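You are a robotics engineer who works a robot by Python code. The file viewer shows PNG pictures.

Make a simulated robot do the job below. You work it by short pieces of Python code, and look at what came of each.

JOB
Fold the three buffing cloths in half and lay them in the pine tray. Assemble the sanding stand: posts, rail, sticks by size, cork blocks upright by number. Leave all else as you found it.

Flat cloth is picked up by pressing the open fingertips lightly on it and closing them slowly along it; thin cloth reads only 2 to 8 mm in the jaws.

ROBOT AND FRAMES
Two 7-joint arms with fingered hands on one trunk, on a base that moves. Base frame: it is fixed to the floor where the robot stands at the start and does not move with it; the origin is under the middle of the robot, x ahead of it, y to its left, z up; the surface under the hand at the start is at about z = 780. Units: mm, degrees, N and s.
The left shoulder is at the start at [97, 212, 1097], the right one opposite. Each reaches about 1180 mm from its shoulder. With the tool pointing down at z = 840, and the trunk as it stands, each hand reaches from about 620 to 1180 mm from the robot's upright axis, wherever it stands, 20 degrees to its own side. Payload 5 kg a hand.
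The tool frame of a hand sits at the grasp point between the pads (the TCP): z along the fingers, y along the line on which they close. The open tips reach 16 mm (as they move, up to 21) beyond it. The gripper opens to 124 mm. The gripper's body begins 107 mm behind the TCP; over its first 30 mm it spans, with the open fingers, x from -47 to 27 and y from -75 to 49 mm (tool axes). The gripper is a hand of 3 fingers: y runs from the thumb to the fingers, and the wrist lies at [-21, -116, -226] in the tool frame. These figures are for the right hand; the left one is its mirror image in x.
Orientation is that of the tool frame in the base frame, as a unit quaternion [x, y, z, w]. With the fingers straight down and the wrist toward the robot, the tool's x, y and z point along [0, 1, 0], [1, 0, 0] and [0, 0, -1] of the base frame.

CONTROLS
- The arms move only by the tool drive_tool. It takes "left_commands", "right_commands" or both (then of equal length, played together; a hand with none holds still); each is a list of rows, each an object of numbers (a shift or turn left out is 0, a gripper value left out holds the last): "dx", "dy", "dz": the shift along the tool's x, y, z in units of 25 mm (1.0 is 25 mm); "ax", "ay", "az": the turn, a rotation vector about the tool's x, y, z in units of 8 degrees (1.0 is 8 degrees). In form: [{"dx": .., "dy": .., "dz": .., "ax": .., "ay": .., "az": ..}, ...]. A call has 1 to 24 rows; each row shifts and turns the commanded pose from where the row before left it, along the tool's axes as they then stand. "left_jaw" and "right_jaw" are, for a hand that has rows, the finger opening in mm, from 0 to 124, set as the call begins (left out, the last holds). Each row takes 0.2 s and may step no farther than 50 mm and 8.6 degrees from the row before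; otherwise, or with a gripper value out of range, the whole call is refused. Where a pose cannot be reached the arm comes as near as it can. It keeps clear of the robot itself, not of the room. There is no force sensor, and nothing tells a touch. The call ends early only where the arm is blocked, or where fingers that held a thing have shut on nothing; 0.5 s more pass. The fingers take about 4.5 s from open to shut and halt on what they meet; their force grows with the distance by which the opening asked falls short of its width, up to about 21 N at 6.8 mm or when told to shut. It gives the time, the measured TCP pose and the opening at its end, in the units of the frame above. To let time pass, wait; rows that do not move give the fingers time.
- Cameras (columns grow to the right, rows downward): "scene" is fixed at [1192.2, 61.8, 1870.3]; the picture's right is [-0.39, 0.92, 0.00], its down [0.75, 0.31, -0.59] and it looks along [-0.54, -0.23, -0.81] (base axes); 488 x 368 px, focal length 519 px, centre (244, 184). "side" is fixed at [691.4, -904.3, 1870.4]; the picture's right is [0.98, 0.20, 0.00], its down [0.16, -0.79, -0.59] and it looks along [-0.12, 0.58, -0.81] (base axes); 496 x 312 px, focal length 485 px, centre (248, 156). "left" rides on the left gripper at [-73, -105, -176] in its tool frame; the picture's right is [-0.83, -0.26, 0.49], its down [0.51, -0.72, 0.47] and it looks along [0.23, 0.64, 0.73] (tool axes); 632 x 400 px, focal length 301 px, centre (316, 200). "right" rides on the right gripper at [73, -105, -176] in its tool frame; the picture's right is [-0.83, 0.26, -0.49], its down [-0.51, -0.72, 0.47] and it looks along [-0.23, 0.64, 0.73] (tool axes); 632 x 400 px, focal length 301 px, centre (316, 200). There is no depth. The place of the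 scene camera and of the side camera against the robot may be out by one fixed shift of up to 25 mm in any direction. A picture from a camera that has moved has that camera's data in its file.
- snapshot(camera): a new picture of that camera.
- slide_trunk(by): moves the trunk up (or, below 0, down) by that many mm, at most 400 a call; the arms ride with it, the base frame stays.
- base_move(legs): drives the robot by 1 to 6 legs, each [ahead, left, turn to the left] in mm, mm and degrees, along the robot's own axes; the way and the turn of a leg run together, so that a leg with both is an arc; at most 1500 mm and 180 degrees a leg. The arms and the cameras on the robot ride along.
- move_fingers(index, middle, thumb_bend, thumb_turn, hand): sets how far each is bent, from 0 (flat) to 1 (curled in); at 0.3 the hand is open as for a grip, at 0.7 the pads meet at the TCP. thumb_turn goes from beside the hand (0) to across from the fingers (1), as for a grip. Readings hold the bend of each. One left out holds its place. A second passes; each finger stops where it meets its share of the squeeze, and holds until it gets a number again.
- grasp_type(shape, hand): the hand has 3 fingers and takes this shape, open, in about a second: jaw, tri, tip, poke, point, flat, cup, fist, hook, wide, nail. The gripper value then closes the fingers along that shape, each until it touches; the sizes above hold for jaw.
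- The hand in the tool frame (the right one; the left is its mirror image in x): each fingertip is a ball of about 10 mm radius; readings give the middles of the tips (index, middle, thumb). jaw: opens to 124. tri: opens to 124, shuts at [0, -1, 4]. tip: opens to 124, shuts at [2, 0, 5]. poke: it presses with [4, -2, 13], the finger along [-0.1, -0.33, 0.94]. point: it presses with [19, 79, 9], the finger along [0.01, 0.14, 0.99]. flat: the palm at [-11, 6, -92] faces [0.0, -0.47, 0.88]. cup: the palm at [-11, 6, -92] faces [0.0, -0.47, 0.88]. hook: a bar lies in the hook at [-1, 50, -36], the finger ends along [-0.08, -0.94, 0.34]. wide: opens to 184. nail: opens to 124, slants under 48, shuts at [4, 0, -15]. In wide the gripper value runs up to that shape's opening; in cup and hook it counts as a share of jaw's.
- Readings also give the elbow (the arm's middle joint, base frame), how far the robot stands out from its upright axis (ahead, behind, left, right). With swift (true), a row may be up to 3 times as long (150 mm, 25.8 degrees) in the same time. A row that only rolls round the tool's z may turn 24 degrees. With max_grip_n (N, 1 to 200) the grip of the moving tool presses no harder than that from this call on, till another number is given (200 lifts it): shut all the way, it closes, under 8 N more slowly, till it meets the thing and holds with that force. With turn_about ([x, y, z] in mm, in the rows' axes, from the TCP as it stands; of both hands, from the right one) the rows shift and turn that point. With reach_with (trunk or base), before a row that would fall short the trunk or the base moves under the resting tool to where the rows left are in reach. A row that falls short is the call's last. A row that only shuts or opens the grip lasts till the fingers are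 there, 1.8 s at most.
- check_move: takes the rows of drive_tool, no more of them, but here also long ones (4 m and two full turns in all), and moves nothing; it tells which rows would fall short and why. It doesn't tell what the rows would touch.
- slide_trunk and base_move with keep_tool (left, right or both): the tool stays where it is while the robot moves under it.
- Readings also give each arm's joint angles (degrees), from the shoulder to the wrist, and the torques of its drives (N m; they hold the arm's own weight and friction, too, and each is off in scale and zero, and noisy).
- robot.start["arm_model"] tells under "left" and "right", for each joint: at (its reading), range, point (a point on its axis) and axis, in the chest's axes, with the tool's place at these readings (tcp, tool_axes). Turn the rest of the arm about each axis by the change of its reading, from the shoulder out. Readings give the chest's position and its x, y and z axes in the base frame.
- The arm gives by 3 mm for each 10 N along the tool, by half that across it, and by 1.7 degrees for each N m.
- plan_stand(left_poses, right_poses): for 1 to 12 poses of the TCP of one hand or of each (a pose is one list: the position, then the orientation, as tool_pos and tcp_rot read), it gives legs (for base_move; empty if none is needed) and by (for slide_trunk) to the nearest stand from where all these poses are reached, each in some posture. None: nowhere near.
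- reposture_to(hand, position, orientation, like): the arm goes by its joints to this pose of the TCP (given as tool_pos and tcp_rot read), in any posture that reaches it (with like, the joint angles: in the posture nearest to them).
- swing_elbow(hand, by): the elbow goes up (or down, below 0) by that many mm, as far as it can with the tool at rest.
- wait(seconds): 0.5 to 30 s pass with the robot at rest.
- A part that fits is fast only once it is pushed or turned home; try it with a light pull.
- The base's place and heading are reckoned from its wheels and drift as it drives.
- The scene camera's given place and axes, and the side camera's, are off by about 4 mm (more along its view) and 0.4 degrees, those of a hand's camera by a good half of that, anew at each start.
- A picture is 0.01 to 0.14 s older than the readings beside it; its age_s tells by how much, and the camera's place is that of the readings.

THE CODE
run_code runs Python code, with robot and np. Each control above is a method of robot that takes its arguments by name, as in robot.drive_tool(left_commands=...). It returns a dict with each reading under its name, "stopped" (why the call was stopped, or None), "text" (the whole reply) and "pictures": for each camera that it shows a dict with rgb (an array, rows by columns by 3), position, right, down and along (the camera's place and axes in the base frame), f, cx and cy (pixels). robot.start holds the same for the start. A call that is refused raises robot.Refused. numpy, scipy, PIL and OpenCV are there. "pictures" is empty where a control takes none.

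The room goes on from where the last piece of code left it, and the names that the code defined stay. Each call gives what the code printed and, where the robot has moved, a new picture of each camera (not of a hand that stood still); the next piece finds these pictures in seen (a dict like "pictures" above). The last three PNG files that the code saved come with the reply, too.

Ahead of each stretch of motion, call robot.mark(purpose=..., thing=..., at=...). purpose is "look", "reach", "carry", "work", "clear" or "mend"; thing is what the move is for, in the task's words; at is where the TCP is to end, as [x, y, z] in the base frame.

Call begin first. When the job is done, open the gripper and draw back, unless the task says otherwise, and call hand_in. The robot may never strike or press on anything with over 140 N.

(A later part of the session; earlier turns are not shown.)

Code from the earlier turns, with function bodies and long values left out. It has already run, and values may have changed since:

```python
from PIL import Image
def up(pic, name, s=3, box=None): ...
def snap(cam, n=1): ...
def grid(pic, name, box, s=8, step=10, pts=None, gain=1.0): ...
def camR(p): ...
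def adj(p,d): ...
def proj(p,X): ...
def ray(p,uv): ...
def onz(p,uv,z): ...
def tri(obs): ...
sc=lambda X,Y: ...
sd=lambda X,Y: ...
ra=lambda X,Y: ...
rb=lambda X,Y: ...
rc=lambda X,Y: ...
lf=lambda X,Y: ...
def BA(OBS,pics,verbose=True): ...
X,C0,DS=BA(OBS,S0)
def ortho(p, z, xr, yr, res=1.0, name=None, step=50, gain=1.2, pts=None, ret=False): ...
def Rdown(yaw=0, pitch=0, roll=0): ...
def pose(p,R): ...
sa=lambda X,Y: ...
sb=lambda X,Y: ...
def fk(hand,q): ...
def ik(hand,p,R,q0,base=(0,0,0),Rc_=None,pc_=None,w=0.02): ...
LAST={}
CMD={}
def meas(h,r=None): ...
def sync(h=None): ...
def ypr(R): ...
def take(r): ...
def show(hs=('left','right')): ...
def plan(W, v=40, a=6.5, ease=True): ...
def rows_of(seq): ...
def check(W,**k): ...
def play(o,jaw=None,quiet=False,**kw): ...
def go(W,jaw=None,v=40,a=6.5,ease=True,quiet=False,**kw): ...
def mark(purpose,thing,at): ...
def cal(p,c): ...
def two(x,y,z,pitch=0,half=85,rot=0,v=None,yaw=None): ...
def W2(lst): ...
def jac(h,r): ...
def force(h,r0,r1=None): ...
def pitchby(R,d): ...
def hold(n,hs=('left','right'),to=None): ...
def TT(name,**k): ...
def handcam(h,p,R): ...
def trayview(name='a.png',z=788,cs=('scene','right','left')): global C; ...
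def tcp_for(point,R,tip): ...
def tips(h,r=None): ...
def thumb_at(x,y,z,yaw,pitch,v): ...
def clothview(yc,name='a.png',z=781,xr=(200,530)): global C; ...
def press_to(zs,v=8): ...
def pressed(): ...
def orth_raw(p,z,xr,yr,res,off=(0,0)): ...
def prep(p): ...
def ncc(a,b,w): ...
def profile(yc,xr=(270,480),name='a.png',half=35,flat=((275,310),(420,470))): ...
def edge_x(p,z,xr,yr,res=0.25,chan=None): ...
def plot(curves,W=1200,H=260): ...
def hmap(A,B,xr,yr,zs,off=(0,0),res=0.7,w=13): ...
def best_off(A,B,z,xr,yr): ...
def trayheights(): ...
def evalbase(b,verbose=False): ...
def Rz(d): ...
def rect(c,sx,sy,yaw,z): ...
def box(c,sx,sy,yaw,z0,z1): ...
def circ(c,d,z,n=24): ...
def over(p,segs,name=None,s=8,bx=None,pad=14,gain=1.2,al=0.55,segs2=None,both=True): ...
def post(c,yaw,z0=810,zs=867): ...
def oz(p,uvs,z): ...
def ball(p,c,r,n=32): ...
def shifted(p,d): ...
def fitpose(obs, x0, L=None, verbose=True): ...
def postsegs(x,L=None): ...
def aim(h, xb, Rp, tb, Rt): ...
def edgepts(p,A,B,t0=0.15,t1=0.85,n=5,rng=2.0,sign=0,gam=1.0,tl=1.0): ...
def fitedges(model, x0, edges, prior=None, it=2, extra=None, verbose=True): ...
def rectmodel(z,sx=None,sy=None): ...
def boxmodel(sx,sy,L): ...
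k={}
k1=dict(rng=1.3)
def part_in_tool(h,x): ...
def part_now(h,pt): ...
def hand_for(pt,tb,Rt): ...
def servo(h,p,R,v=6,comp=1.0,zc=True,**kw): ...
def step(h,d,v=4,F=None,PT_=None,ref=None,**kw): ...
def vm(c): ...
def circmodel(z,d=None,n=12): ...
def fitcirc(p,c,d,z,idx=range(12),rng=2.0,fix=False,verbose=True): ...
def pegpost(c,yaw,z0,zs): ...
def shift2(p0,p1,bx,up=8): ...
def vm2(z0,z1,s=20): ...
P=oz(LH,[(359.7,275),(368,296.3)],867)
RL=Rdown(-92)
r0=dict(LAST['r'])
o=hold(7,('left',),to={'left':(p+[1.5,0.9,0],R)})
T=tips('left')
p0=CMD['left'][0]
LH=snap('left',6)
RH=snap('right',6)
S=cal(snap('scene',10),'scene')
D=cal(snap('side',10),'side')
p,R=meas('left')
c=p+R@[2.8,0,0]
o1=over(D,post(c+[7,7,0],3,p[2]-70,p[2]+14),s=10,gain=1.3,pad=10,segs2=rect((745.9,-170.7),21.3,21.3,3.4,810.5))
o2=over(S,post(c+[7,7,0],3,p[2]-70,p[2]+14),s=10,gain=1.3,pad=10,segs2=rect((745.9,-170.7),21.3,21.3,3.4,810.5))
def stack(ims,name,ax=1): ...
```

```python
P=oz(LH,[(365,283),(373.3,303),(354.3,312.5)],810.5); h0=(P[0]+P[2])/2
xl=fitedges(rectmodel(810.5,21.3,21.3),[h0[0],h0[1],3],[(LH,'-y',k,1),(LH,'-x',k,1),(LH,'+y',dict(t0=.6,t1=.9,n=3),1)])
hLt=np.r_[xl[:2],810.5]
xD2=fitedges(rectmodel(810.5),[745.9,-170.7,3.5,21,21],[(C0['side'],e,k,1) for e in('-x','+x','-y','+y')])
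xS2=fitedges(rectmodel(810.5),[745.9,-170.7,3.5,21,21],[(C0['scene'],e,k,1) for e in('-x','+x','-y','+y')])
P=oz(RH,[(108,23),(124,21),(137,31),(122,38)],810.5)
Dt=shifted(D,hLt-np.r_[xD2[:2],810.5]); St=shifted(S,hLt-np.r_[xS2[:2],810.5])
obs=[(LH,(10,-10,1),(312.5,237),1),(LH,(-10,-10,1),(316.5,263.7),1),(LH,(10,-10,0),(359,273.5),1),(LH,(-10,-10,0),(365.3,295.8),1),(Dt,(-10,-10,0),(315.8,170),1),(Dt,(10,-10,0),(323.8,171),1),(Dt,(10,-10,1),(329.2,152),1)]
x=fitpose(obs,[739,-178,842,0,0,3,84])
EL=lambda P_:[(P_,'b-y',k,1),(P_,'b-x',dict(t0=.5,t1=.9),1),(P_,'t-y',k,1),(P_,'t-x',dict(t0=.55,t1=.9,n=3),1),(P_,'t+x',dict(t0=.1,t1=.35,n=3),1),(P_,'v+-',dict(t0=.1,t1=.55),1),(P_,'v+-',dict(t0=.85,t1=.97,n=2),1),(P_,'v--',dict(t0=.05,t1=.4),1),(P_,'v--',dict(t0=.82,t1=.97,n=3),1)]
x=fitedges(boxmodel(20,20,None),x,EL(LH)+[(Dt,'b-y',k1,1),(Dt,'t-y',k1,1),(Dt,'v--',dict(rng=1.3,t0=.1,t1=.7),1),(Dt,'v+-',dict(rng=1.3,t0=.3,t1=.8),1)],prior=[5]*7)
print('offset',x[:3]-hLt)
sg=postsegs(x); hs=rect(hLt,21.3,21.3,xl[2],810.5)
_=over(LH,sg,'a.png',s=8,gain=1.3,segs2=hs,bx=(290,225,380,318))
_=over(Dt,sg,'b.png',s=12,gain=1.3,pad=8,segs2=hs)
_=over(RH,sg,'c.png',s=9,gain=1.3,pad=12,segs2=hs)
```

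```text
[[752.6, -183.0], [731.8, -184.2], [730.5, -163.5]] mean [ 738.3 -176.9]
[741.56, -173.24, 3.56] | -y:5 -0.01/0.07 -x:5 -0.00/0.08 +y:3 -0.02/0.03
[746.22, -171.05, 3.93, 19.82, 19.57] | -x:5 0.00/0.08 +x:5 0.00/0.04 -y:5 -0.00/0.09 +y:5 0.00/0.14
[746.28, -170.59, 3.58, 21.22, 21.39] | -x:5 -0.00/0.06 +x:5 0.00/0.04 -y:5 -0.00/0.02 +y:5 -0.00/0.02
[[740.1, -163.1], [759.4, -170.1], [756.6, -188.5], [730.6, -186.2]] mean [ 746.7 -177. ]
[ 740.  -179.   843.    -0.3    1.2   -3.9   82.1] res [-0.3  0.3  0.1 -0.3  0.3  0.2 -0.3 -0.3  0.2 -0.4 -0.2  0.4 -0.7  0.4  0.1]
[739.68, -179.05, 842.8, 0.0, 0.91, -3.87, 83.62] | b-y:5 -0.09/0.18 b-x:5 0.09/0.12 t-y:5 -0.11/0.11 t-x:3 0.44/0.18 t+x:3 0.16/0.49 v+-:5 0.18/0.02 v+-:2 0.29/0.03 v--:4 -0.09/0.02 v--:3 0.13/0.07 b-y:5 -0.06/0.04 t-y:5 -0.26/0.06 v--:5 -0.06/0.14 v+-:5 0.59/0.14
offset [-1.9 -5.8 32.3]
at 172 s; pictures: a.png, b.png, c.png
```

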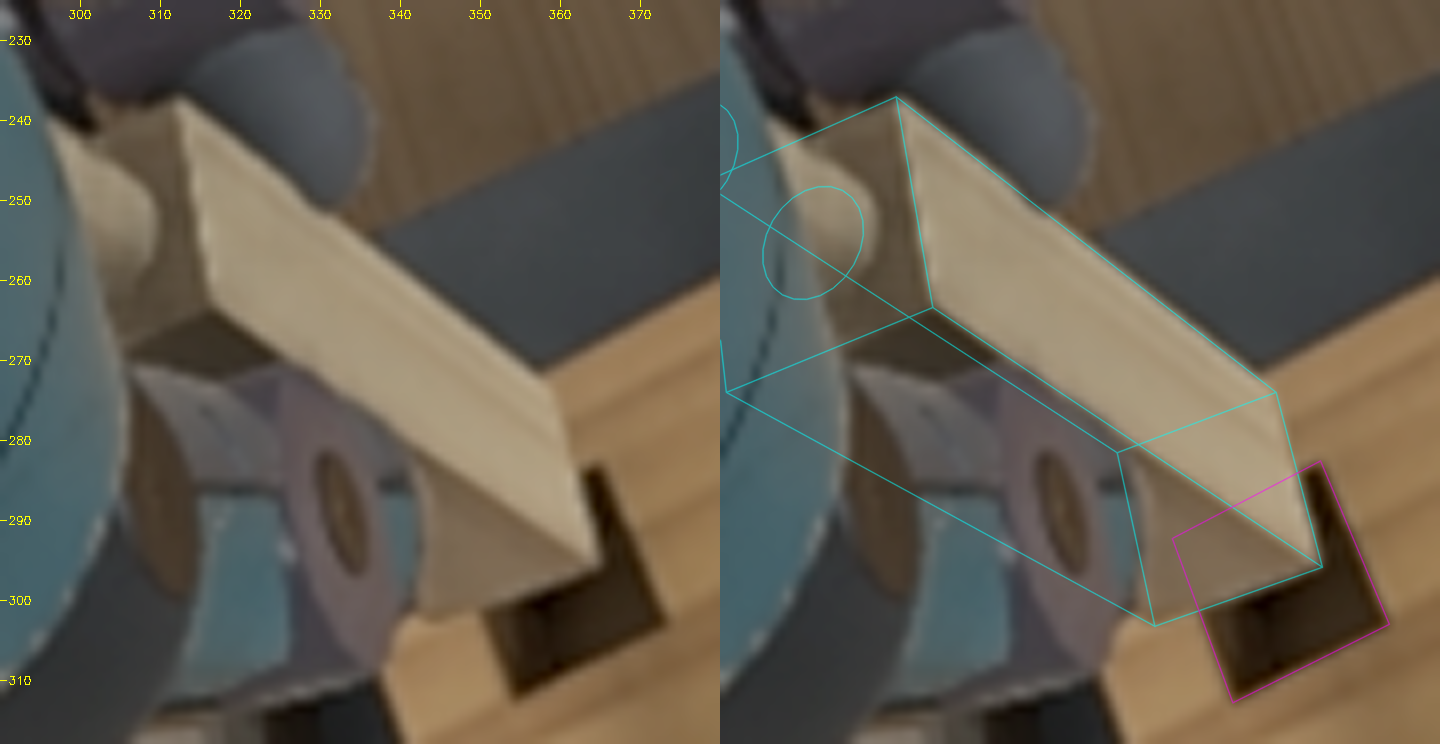

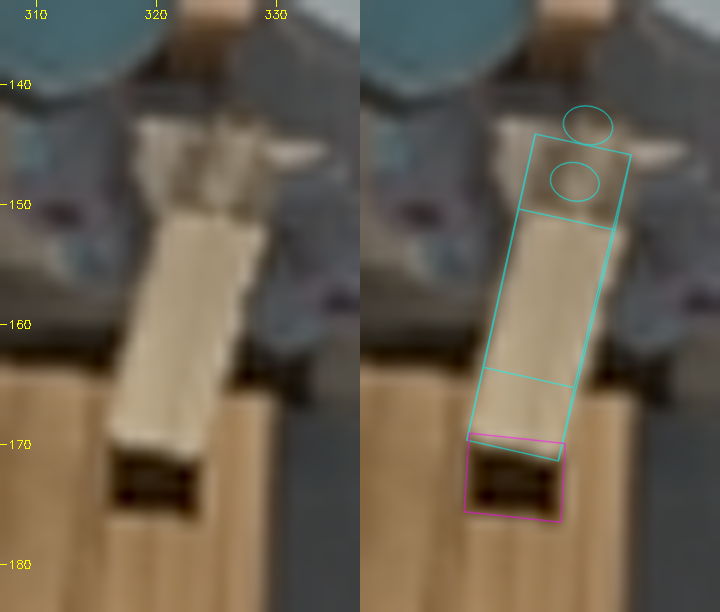

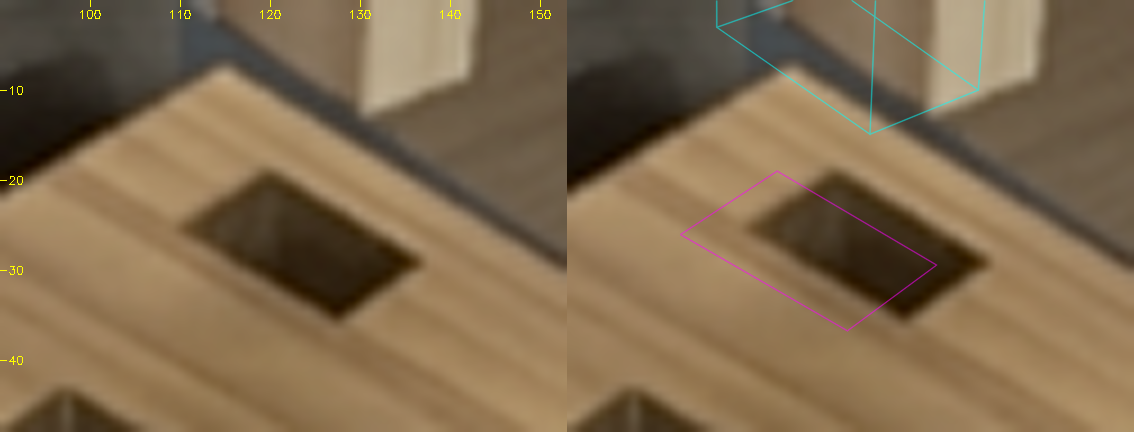

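```python
P=oz(RH,[(110,25.3),(120,18.7),(137,29),(127.5,35.8)],810.5)
xr=fitedges(rectmodel(810.5),[*P.mean(0)[:2],3.5,21,21],[(RH,e,k,1) for e in('-x','+x','-y','+y')])
Rt_=shifted(RH,hLt-np.r_[xr[:2],810.5])
ER=lambda P_:[(P_,'b-y',k,1),(P_,'b-x',dict(t0=.3,t1=.9),1),(P_,'v--',dict(t0=.03,t1=.16,n=3),1),(P_,'v+-',dict(t0=.03,t1=.1,n=2),1)]
x=fitedges(boxmodel(20,20,None),x,EL(LH)+ER(Rt_)+[(Dt,'b-y',k1,.7),(Dt,'t-y',k1,.7),(Dt,'v--',dict(rng=1.3,t0=.1,t1=.7),.7)],prior=[5]*7,it=3)
print('offset',x[:3]-hLt)
PT=part_in_tool('left',x); F0=dict(LAST['r'])
p,R=hand_for(PT,[hLt[0],hLt[1],813.5],Rz(3.4)); print(p,ypr(R))
mark('carry','near post',p)
r=servo('left',p,R,v=12)
x=np.r_[part_now('left',PT),83.6]; print(x-np.r_[hLt,0,0,0,0])
LH=snap('left',6); RH=snap('right',6); Rt_=shifted(RH,hLt-np.r_[xr[:2],810.5])
sg=postsegs(x)
_=over(LH,sg,'a.png',s=12,gain=1.3,segs2=hs,bx=(330,262,380,312))
_=over(Rt_,sg,'c.png',s=12,gain=1.3,segs2=hs,bx=(100,0,150,45))
```

```text
[[738.5, -166.5], [759.0, -165.4], [759.9, -186.4], [739.3, -187.4]] mean [ 749.2 -176.4]
[749.01, -176.43, 2.39, 20.87, 21.31] | -x:5 -0.00/0.10 +x:5 0.00/0.04 -y:5 0.00/0.06 +y:5 0.00/0.04
[738.71, -179.64, 845.29, 0.05, 0.96, -3.82, 82.59] | b-y:5 0.03/0.17 b-x:5 0.02/0.10 t-y:5 -0.16/0.10 t-x:3 0.30/0.17 t+x:3 0.06/0.49 v+-:5 0.18/0.01 v+-:2 0.20/0.02 v--:4 0.04/0.02 v--:3 0.19/0.07 b-y:5 -0.07/0.07 b-x:5 -0.05/0.27 v--:3 -0.48/0.10 v+-:2 -0.14/0.09 b-y:5 0.28/0.06 t-y:5 -0.15/0.08 v--:5 0.31/0.15
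offset [-2.9 -6.4 34.8]
[ 741.  -174.6  879.7] [10.2  0.7 -0.2]
t 173.1 stopped None base [-176.0, -229.0, 0.2] chest [-93.8, -228.5, 1107.2]
  left [ 740.9 -173.5  880.3] ypr [10.6  0.7  0. ] err [ 0.5  0.1 -0.9] w 13.9 tips [[-8.2, 16.7, 5.8], [15.4, 17.6, 4.3], [-0.7, -20.9, 3.9]] 
     q [116.7, 28.0, -75.7, 87.6, 46.6, -84.8, 67.0] tq [45.72, -0.99, 17.37, 2.47, -1.46, 0.33, -0.2] el [358.0, 176.9, 1034.9] bend [0.65, 0.65, 0.65, 1.0]
[-0.1  1.3  3.6  0.2  0.   3.7 83.6]
at 173 s; pictures: scene, left, side, a.png, c.png
```

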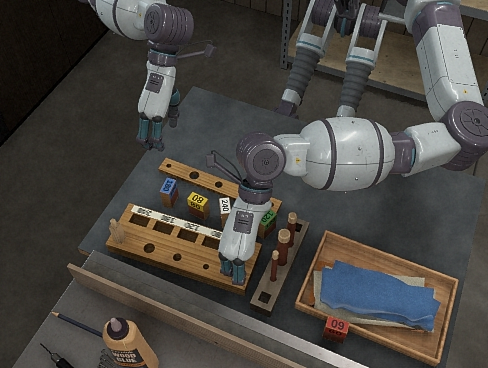

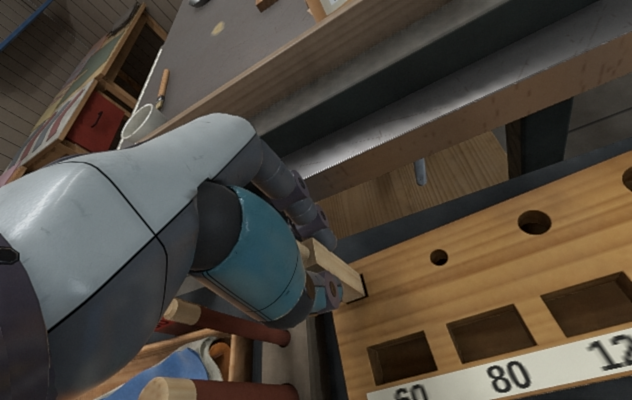

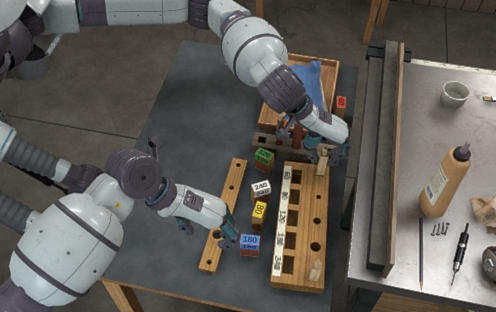

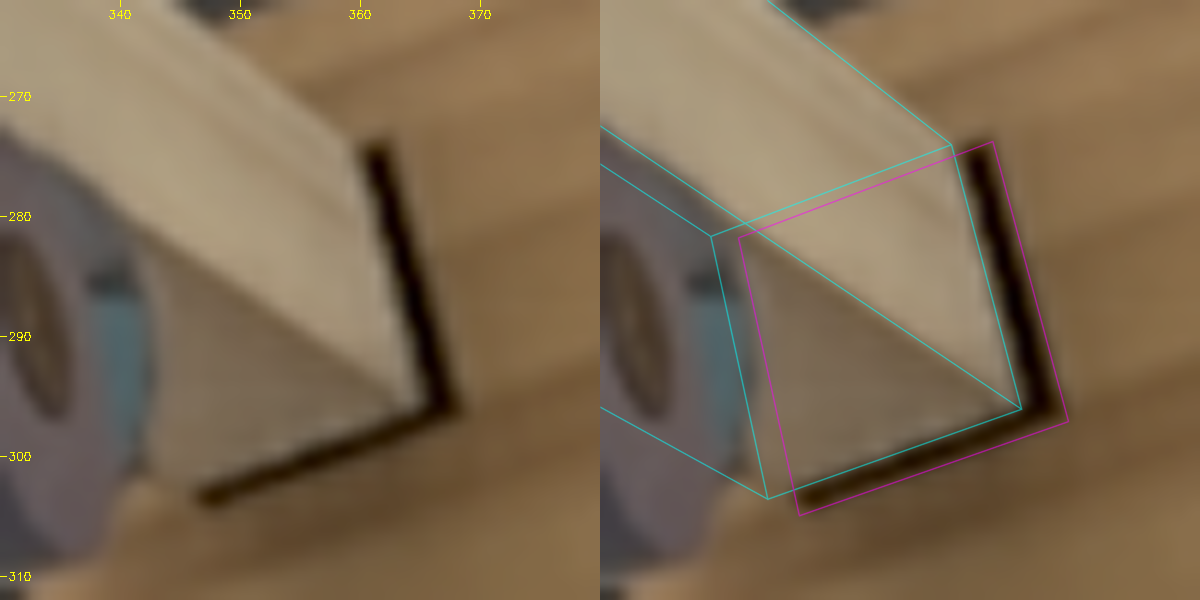

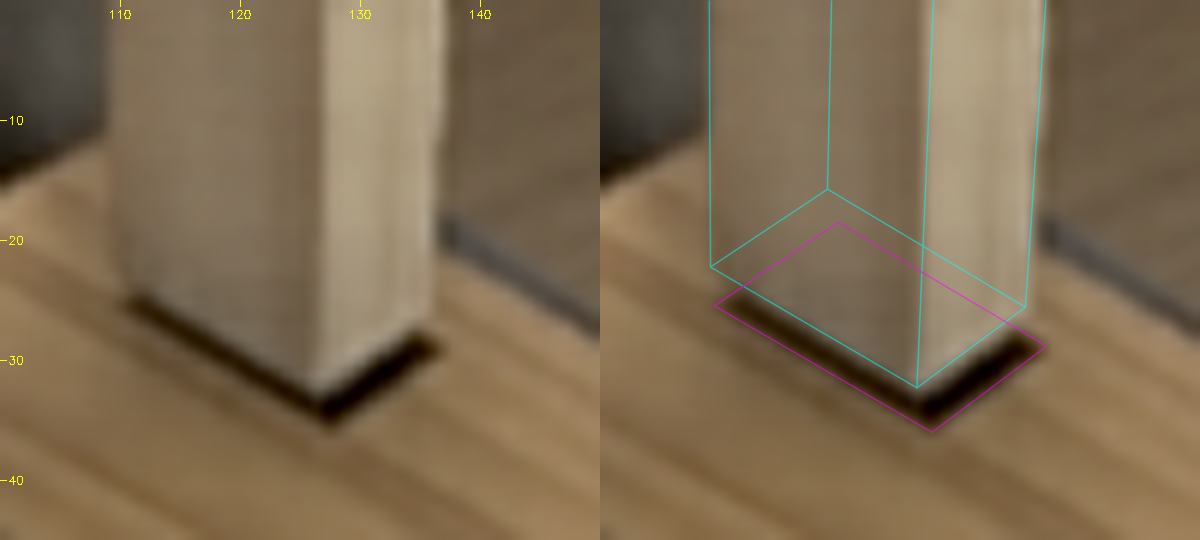

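```python
mark('carry','near post',CMD['left'][0]+[0,-1.1,-22])
p,R=CMD['left']
r=go({'left':[(p+[0,-1.1,-1.5],R,2),(p+[0,-1.1,-10],R,3)]},quiet=True)
print(meas('left')[0]-CMD['left'][0], part_now('left',PT)-np.r_[hLt,0,0,0], force('left',F0), r['left_fingertips'])
e=meas('left')[0]-CMD['left'][0]
if e[2]<0.5:
    e=step('left',[0,0,-16],5,F0); print(part_now('left',PT)-np.r_[hLt,0,0,0])
RH=snap('right',6); LH=snap('left',6)
grid(RH,'c.png',(95,0,155,45),s=12,gain=1.3)
```

```text
[ 1.   0.1 -0.6] [ 0.6  0.3 -6.1  0.2 -0.2  3.6] [-0.6 -0.3  0.7] [[-8.2, 16.7, 5.8], [15.4, 17.6, 4.3], [-0.7, -20.9, 3.9]]
t 175.9 cmd z 855.2 pos [ 741.1 -174.5  855.2] err [ 0.7  0.2 -0. ] F [ 0.4 -0.   3.4] w 14.2 [[-8.2, 16.7, 5.8], [16.6, 16.3, 4.6], [-0.7, -20.9, 3.9]] 
[  0.2   0.5 -21.5   0.4  -0.1   3.6]
at 176 s; pictures: scene, left, side, c.png
```

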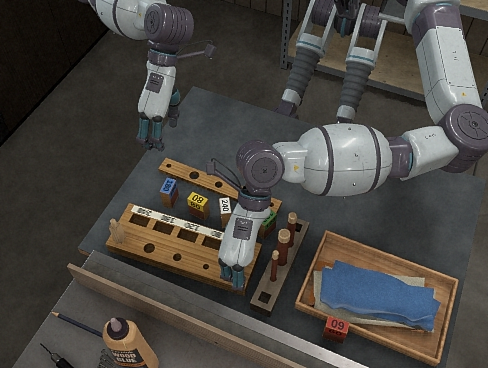

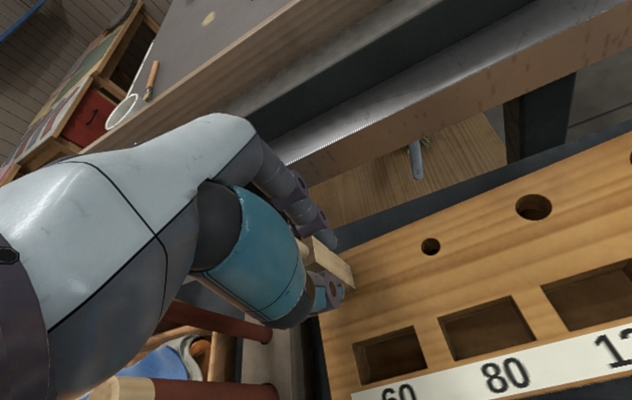

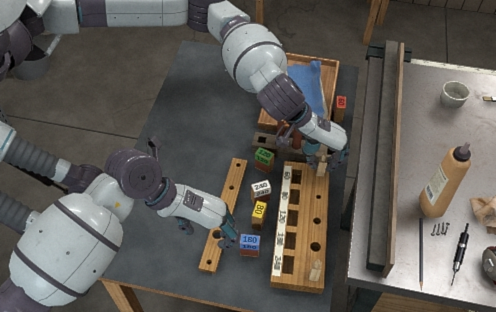

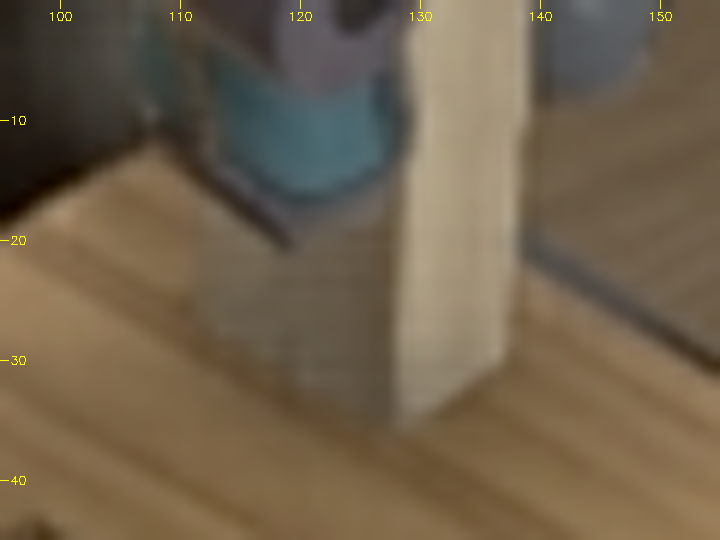

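```python
mark('work','near post',CMD['left'][0]+[0,0,-1])
LA=LH; F1=dict(LAST['r'])
e=step('left',[0,0,-10],4,F0)
LB=snap('left',6); print('shoulder shift px',shift2(LA,LB,(303,232,320,272)), 'per mm slip', (proj(LB,meas('left')[0]+[0,-8,15])-proj(LB,meas('left')[0]+[0,-8,14])))
_=over(LB,pegpost(hLt,3.5,810.5,872.5),'a.png',s=8,gain=1.3,pad=10)
```

```text
t 177.2 cmd z 845.2 pos [ 740.4 -174.8  846.1] err [-0.  -0.1  0.9] F [-0.8  0.4  5.2] w 15.7 [[-7.5, 16.5, 5.1], [16.5, 16.7, 4.2], [-0.3, -18.7, 2.9]] 
shoulder shift px (array([-4.8, -6.4]), 0.96) per mm slip [-0.8 -0.5]
at 177 s; pictures: scene, left, side, a.png
```

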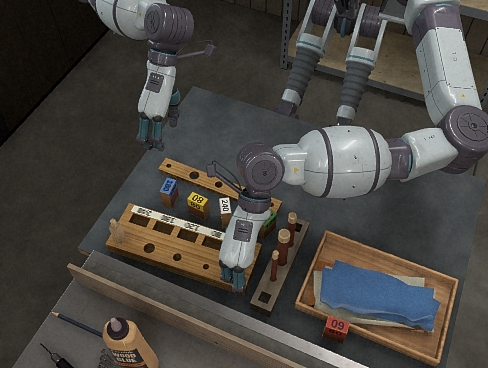

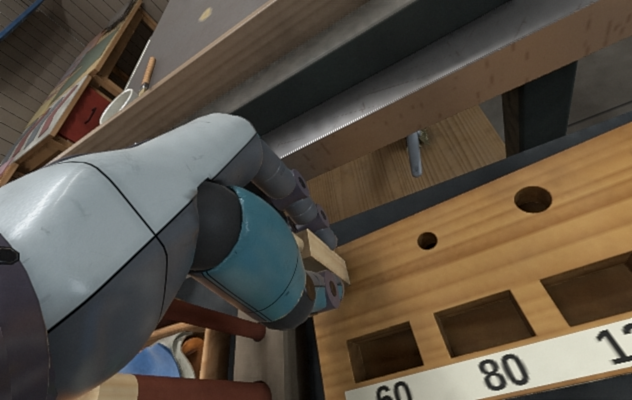

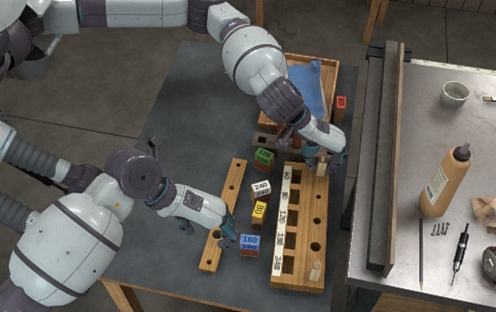

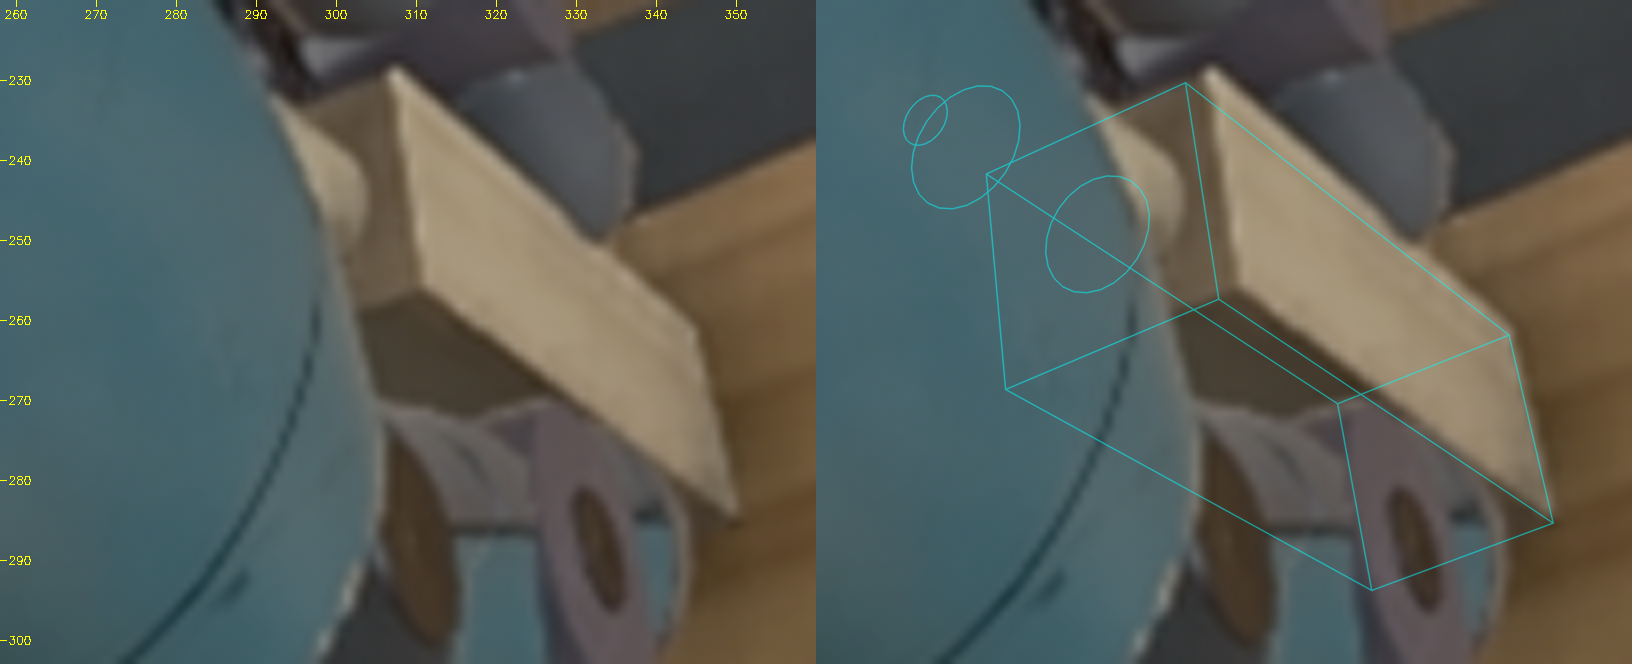

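```python
mark('work','near post',[741,-176.3,889])
p,R=CMD['left']
r=play(hold(3,('left',),to={'left':(p+[0,0,1.5],R)}),jaw=25,quiet=True)
r=go({'left':[((740.5,-176.3,890.5),R,15)]},quiet=True)
LH=snap('left',6); RH=snap('right',6); LA=LH; RA=RH; F0=dict(LAST['r'])
r=play(hold(1,('left',)),jaw=0)
print(force('left',F0))
LH=snap('left',6)
_=over(LA,pegpost(hLt,3.5,810.5,872.5),'a.png',s=8,gain=1.3,pad=14)
_=over(LH,pegpost(hLt,3.5,810.5,872.5),'b.png',s=8,gain=1.3,pad=14)
```

```text
t 181.7 stopped None base [-176.0, -229.0, 0.2] chest [-93.8, -228.6, 1107.3]
  left [ 741.5 -176.3  890. ] ypr [10.4  1.   0.1] err [ 1.   0.  -0.5] w 4.9 tips [[-8.8, 8.2, 5.7], [15.5, 16.1, 5.0], [-1.4, -9.7, 3.5]] 
     q [117.5, 27.7, -75.7, 87.4, 47.0, -85.2, 66.9] tq [43.68, -0.79, 17.51, 3.39, -1.25, 0.43, -0.27] el [360.0, 174.0, 1042.1] bend [0.7, 0.66, 0.69, 1.0]
[0.7 0.8 1.1]
at 182 s; pictures: scene, left, side, a.png, b.png
```

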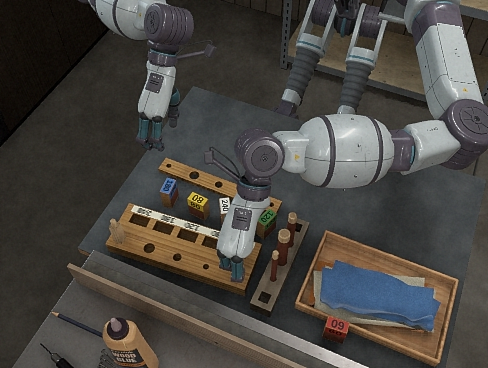

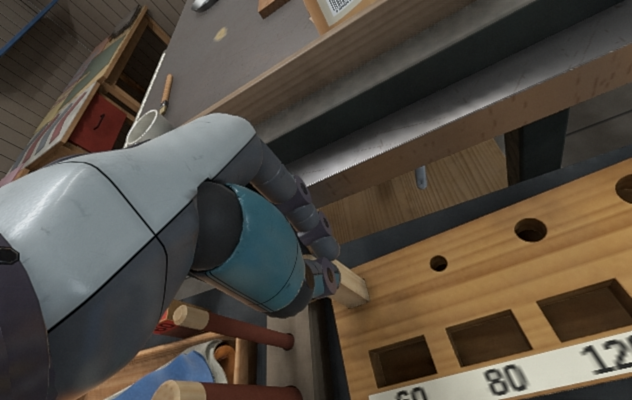

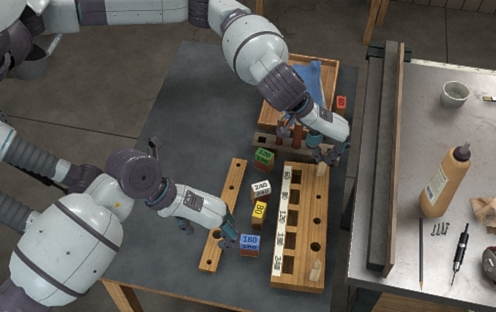

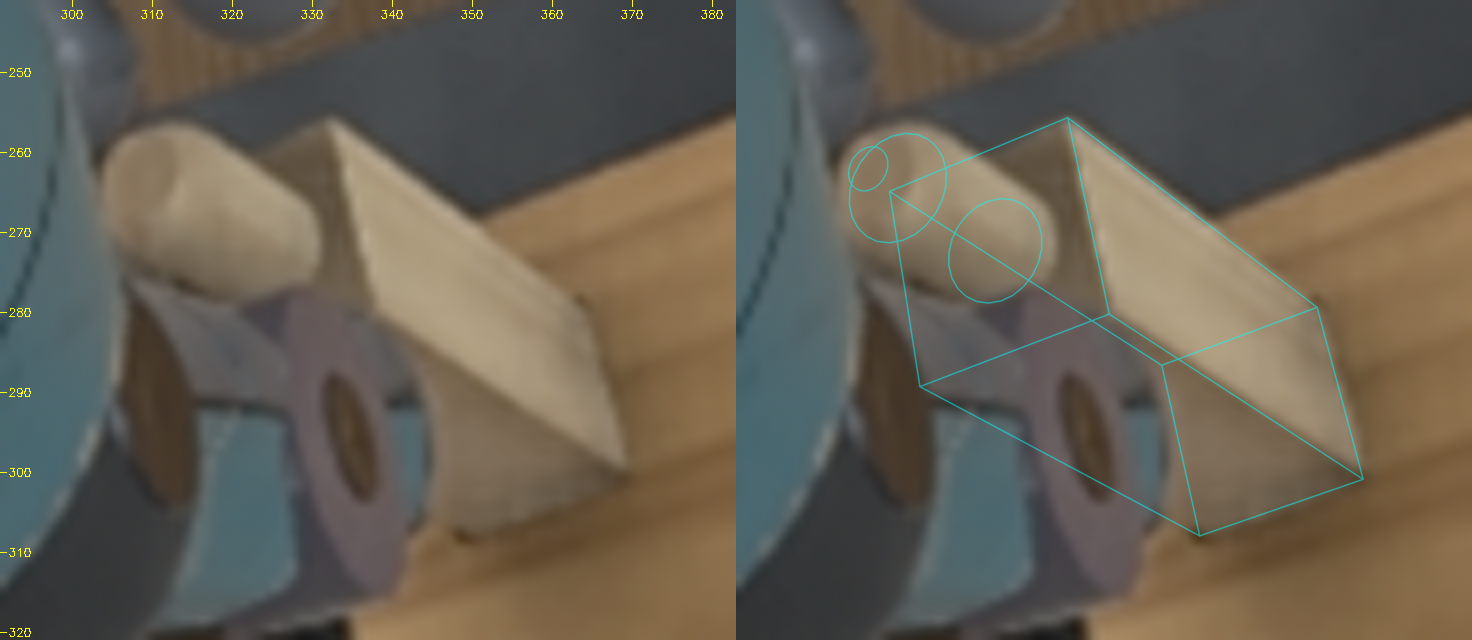

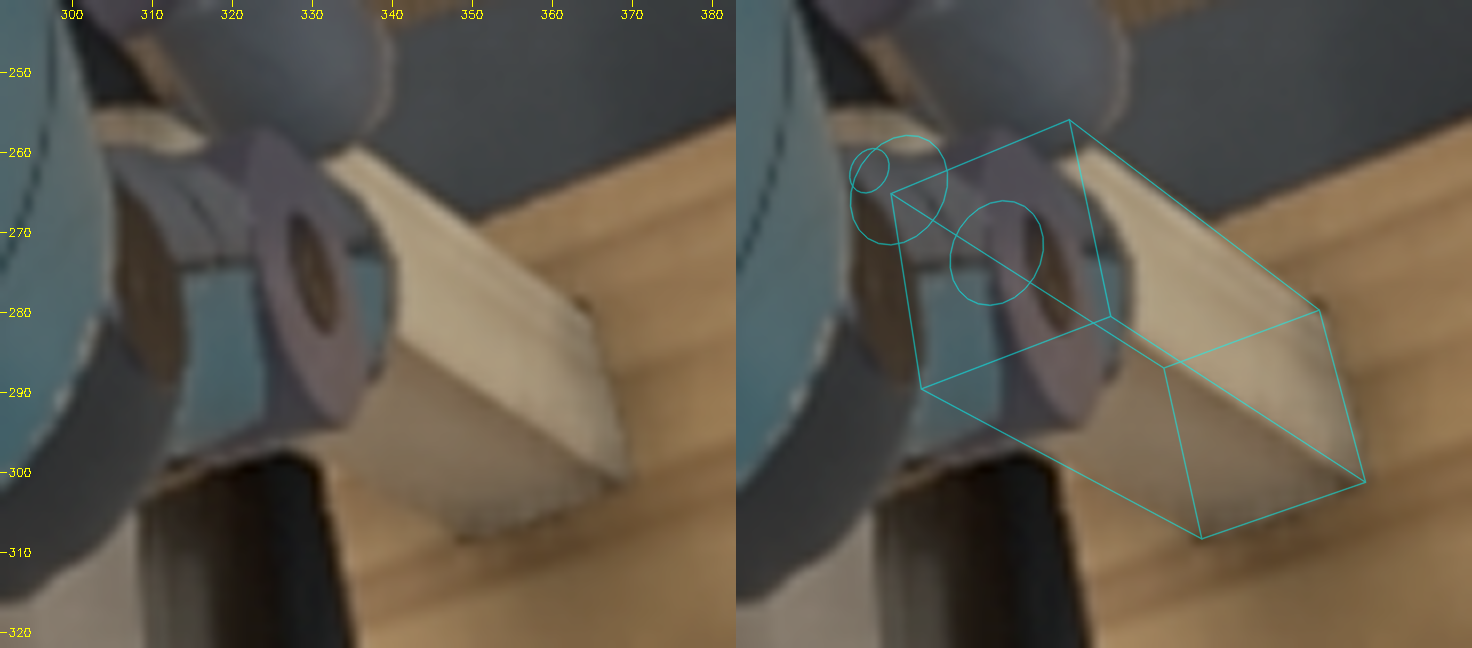

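```python
mark('work','near post',[741,-176.3,886])
e=step('left',[0,0,-12],4,F0)
if e[2]>3: e=step('left',[0,0,-10],4,F0)
LB=snap('left',6); RB=snap('right',6); D=cal(snap('side',10),'side')
_=over(LB,pegpost(hLt,3.5,810.5,872.5),'a.png',s=8,gain=1.3,pad=14)
_=over(D,pegpost(xD2[:2],3.5,810.5,872.5),'b.png',s=14,gain=1.3,pad=10)
```

```text
t 182.9 cmd z 878.5 pos [ 740.6 -178.1  889.2] err [ 0.1 -1.8 10.7] F [ 1.5 -0.9 19.1] w 3.8 [[-7.5, 7.5, 5.5], [16.2, 15.1, 4.8], [-2.1, -8.9, 2.1]] 
t 183.9 cmd z 868.5 pos [ 740.  -179.6  888.3] err [-0.5 -3.3 19.8] F [-0.7 -2.6 33.8] w 4.1 [[-7.5, 7.5, 5.5], [16.2, 15.1, 4.8], [-2.1, -8.9, 2.1]]
at 184 s; pictures: scene, right, left, side, a.png, b.png
```

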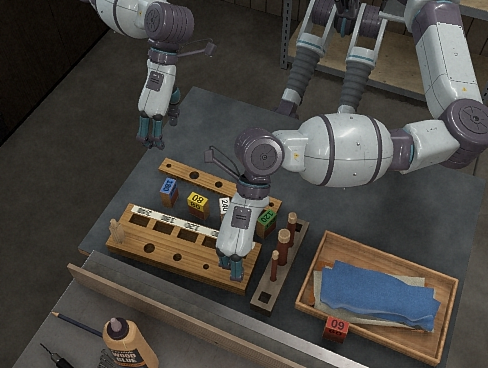

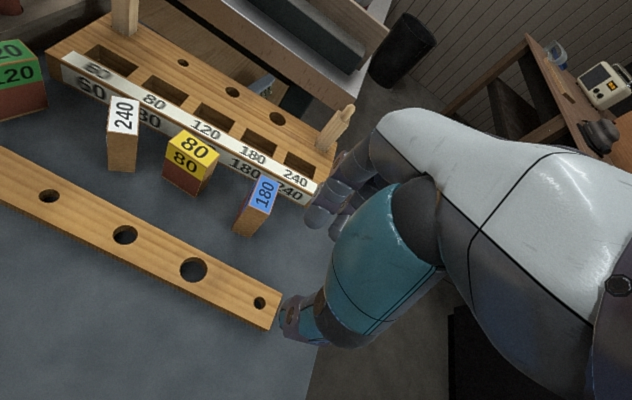

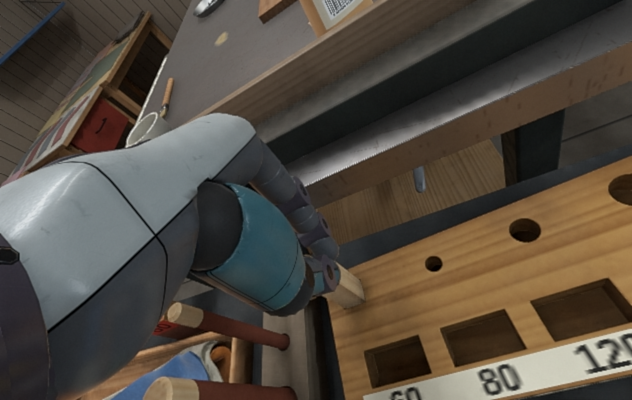

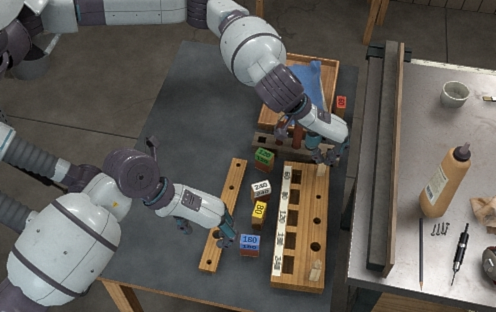

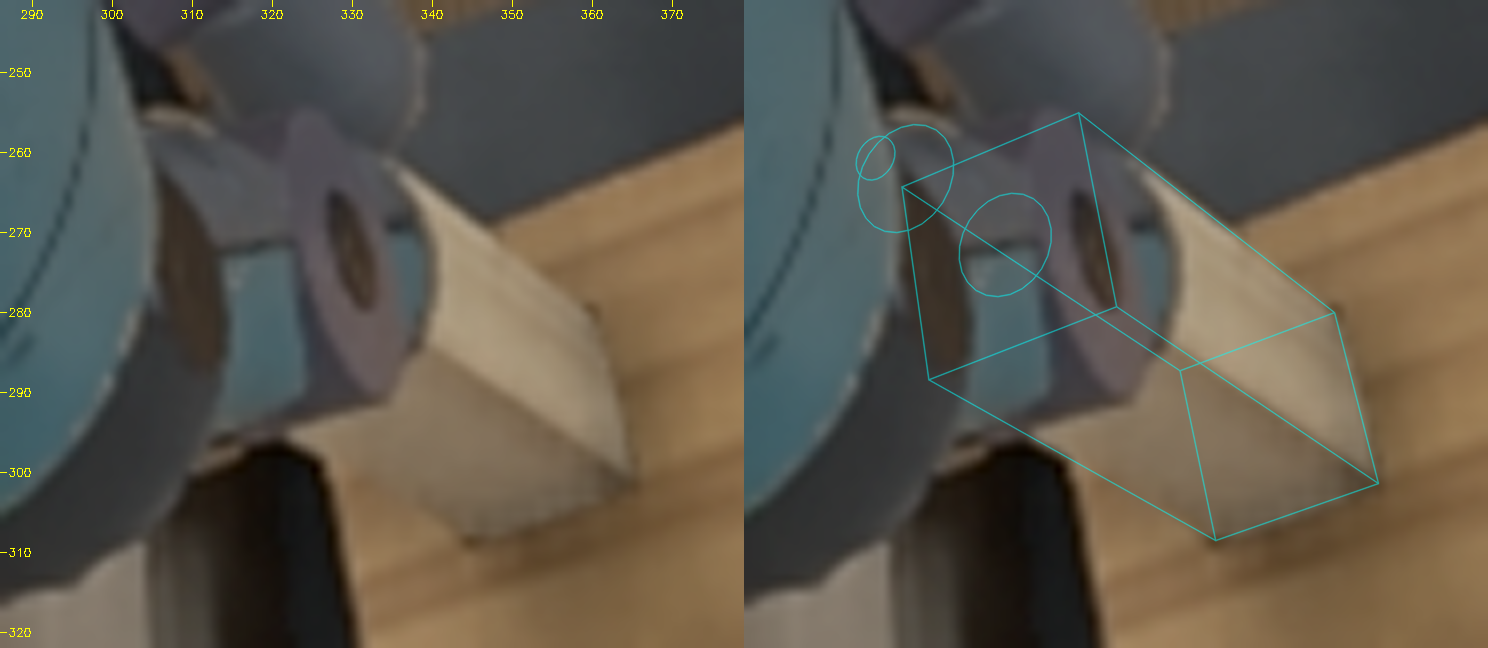

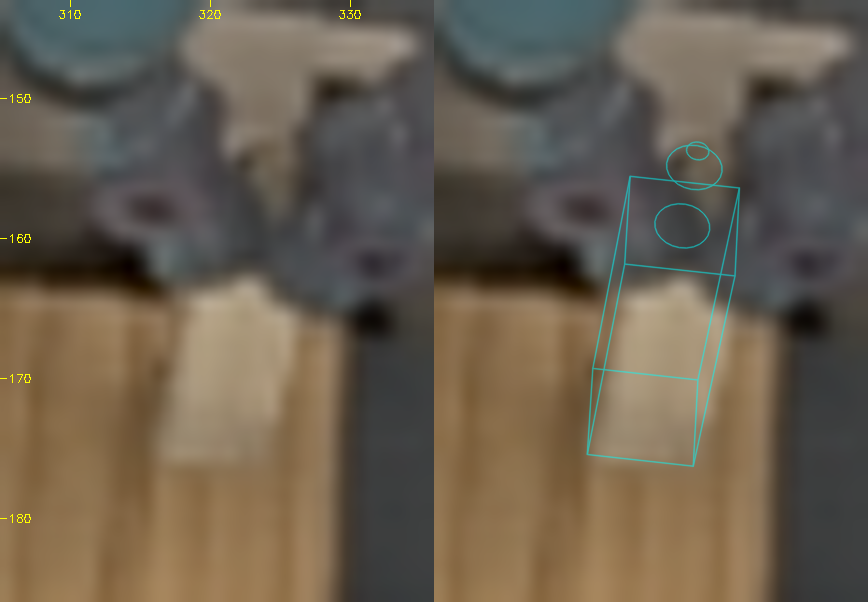

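```python
mark('work','near post',[741,-176.3,894])
e=step('left',[0,0,26.5],7,F0)
LC=snap('left',6)
print('post in hand shift',shift2(LB,LC,(336,258,350,290)))
_=over(LC,pegpost(hLt,3.5,810.5,872.5),'a.png',s=8,gain=1.3,pad=14)
```

```text
t 185.6 cmd z 895.0 pos [ 741.1 -176.4  893.1] err [ 0.6 -0.1 -1.9] F [-0.7 -0.3 -1.9] w 2.9 [[-7.5, 7.5, 5.5], [16.2, 15.1, 4.8], [-2.2, -7.8, 1.9]] 
post in hand shift (array([-0.5,  0.4]), 0.96)
at 186 s; pictures: scene, right, left, side, a.png
```

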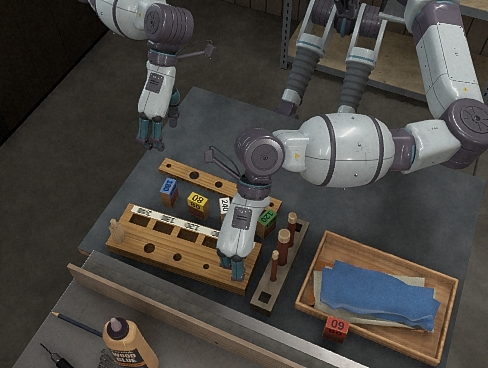

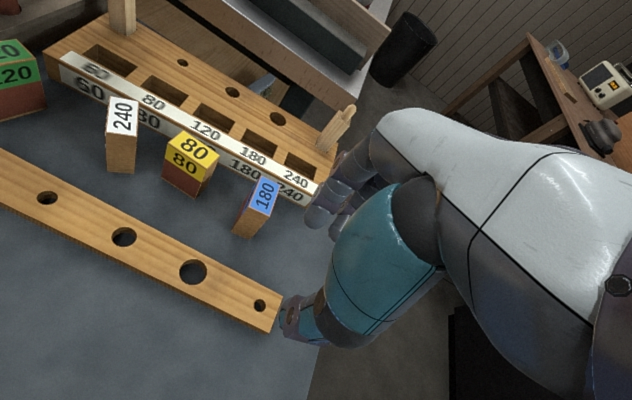

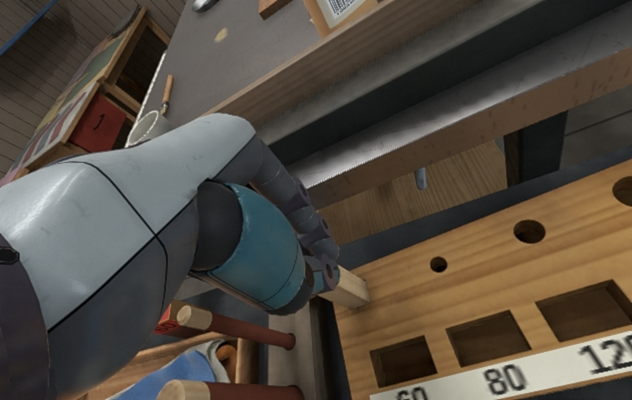

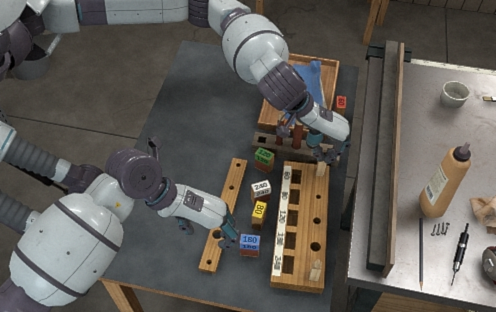

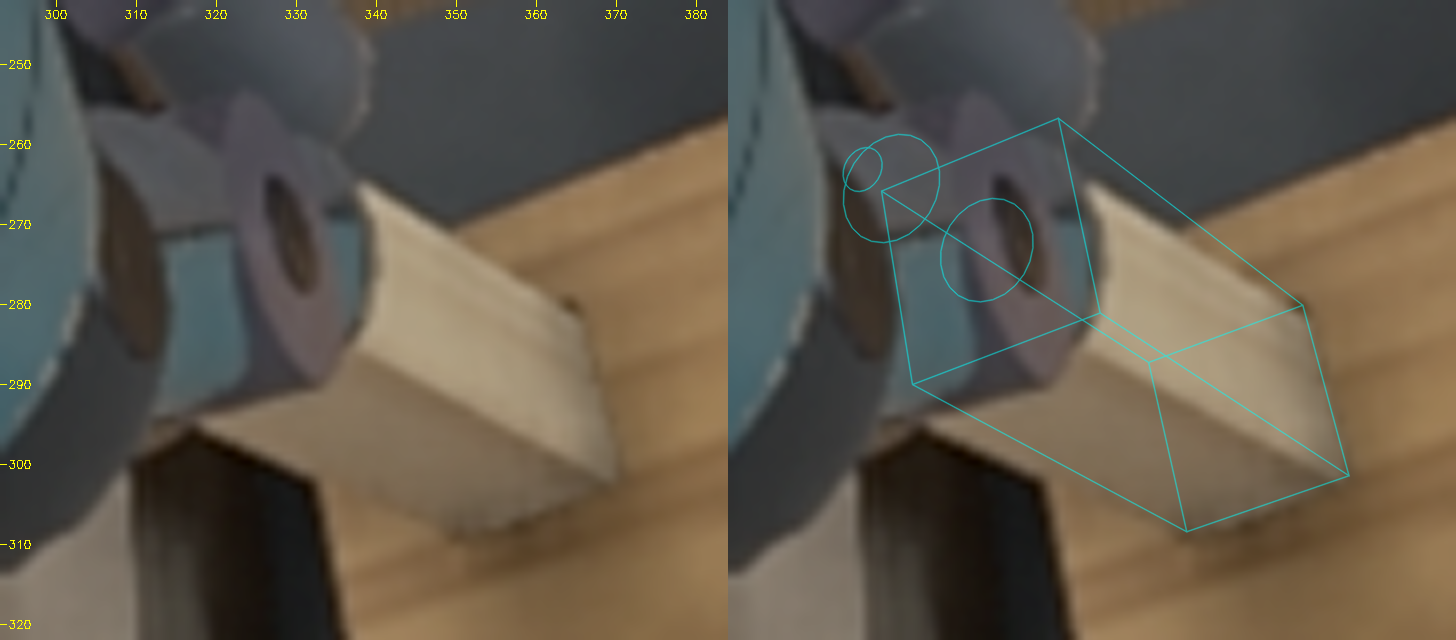

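```python
mark('clear','near post',[741,-176.3,925])
p,R=CMD['left']
r=go({'left':[(p+[0,0,-6],R,4)]},quiet=True); print(meas('left')[0]-CMD['left'][0],force('left',F0))
r=play(hold(3,('left',),to={'left':(p+[0,0,-4],R)}),jaw=56,quiet=True)
mark('reach','rail',[518,-213,890])
r=go({'left':[((740,-177,925),R,20),((660,-195,935),Rdown(5),40),((519,-213,890),Rdown(-2),35)]})
LH=snap('left',6); RH=snap('right',6); LH5=LH; RH5=RH
S=cal(snap('scene',10),'scene'); D=cal(snap('side',10),'side')
_=over(D,pegpost(xD2[:2],3.5,810.5,872.5),'b.png',s=14,gain=1.3,pad=8)
_=over(S,pegpost(xS2[:2],3.5,810.5,872.5),'c.png',s=14,gain=1.3,pad=8)
```

```text
[ 0.7 -0.8  1.2] [0.3 0.2 3.7]
t 189.9 stopped None base [-176.0, -229.0, 0.2] chest [-93.6, -228.7, 1106.6]
  left [ 519.2 -213.5  889.7] ypr [-2.1  0.2  0.2] err [ 0.2 -0.5 -0.3] w 54.8 tips [[-8.9, 37.5, 4.9], [16.4, 38.1, 4.8], [0.2, -39.0, 4.2]] 
     q [115.1, 36.4, -75.3, 121.8, 50.1, -94.6, 76.6] tq [36.48, -1.3, 18.17, 0.97, -1.46, 0.1, -0.49] el [324.0, 238.0, 1029.1] bend [0.52, 0.52, 0.52, 1.0]
at 190 s; pictures: scene, left, side, b.png, c.png
```

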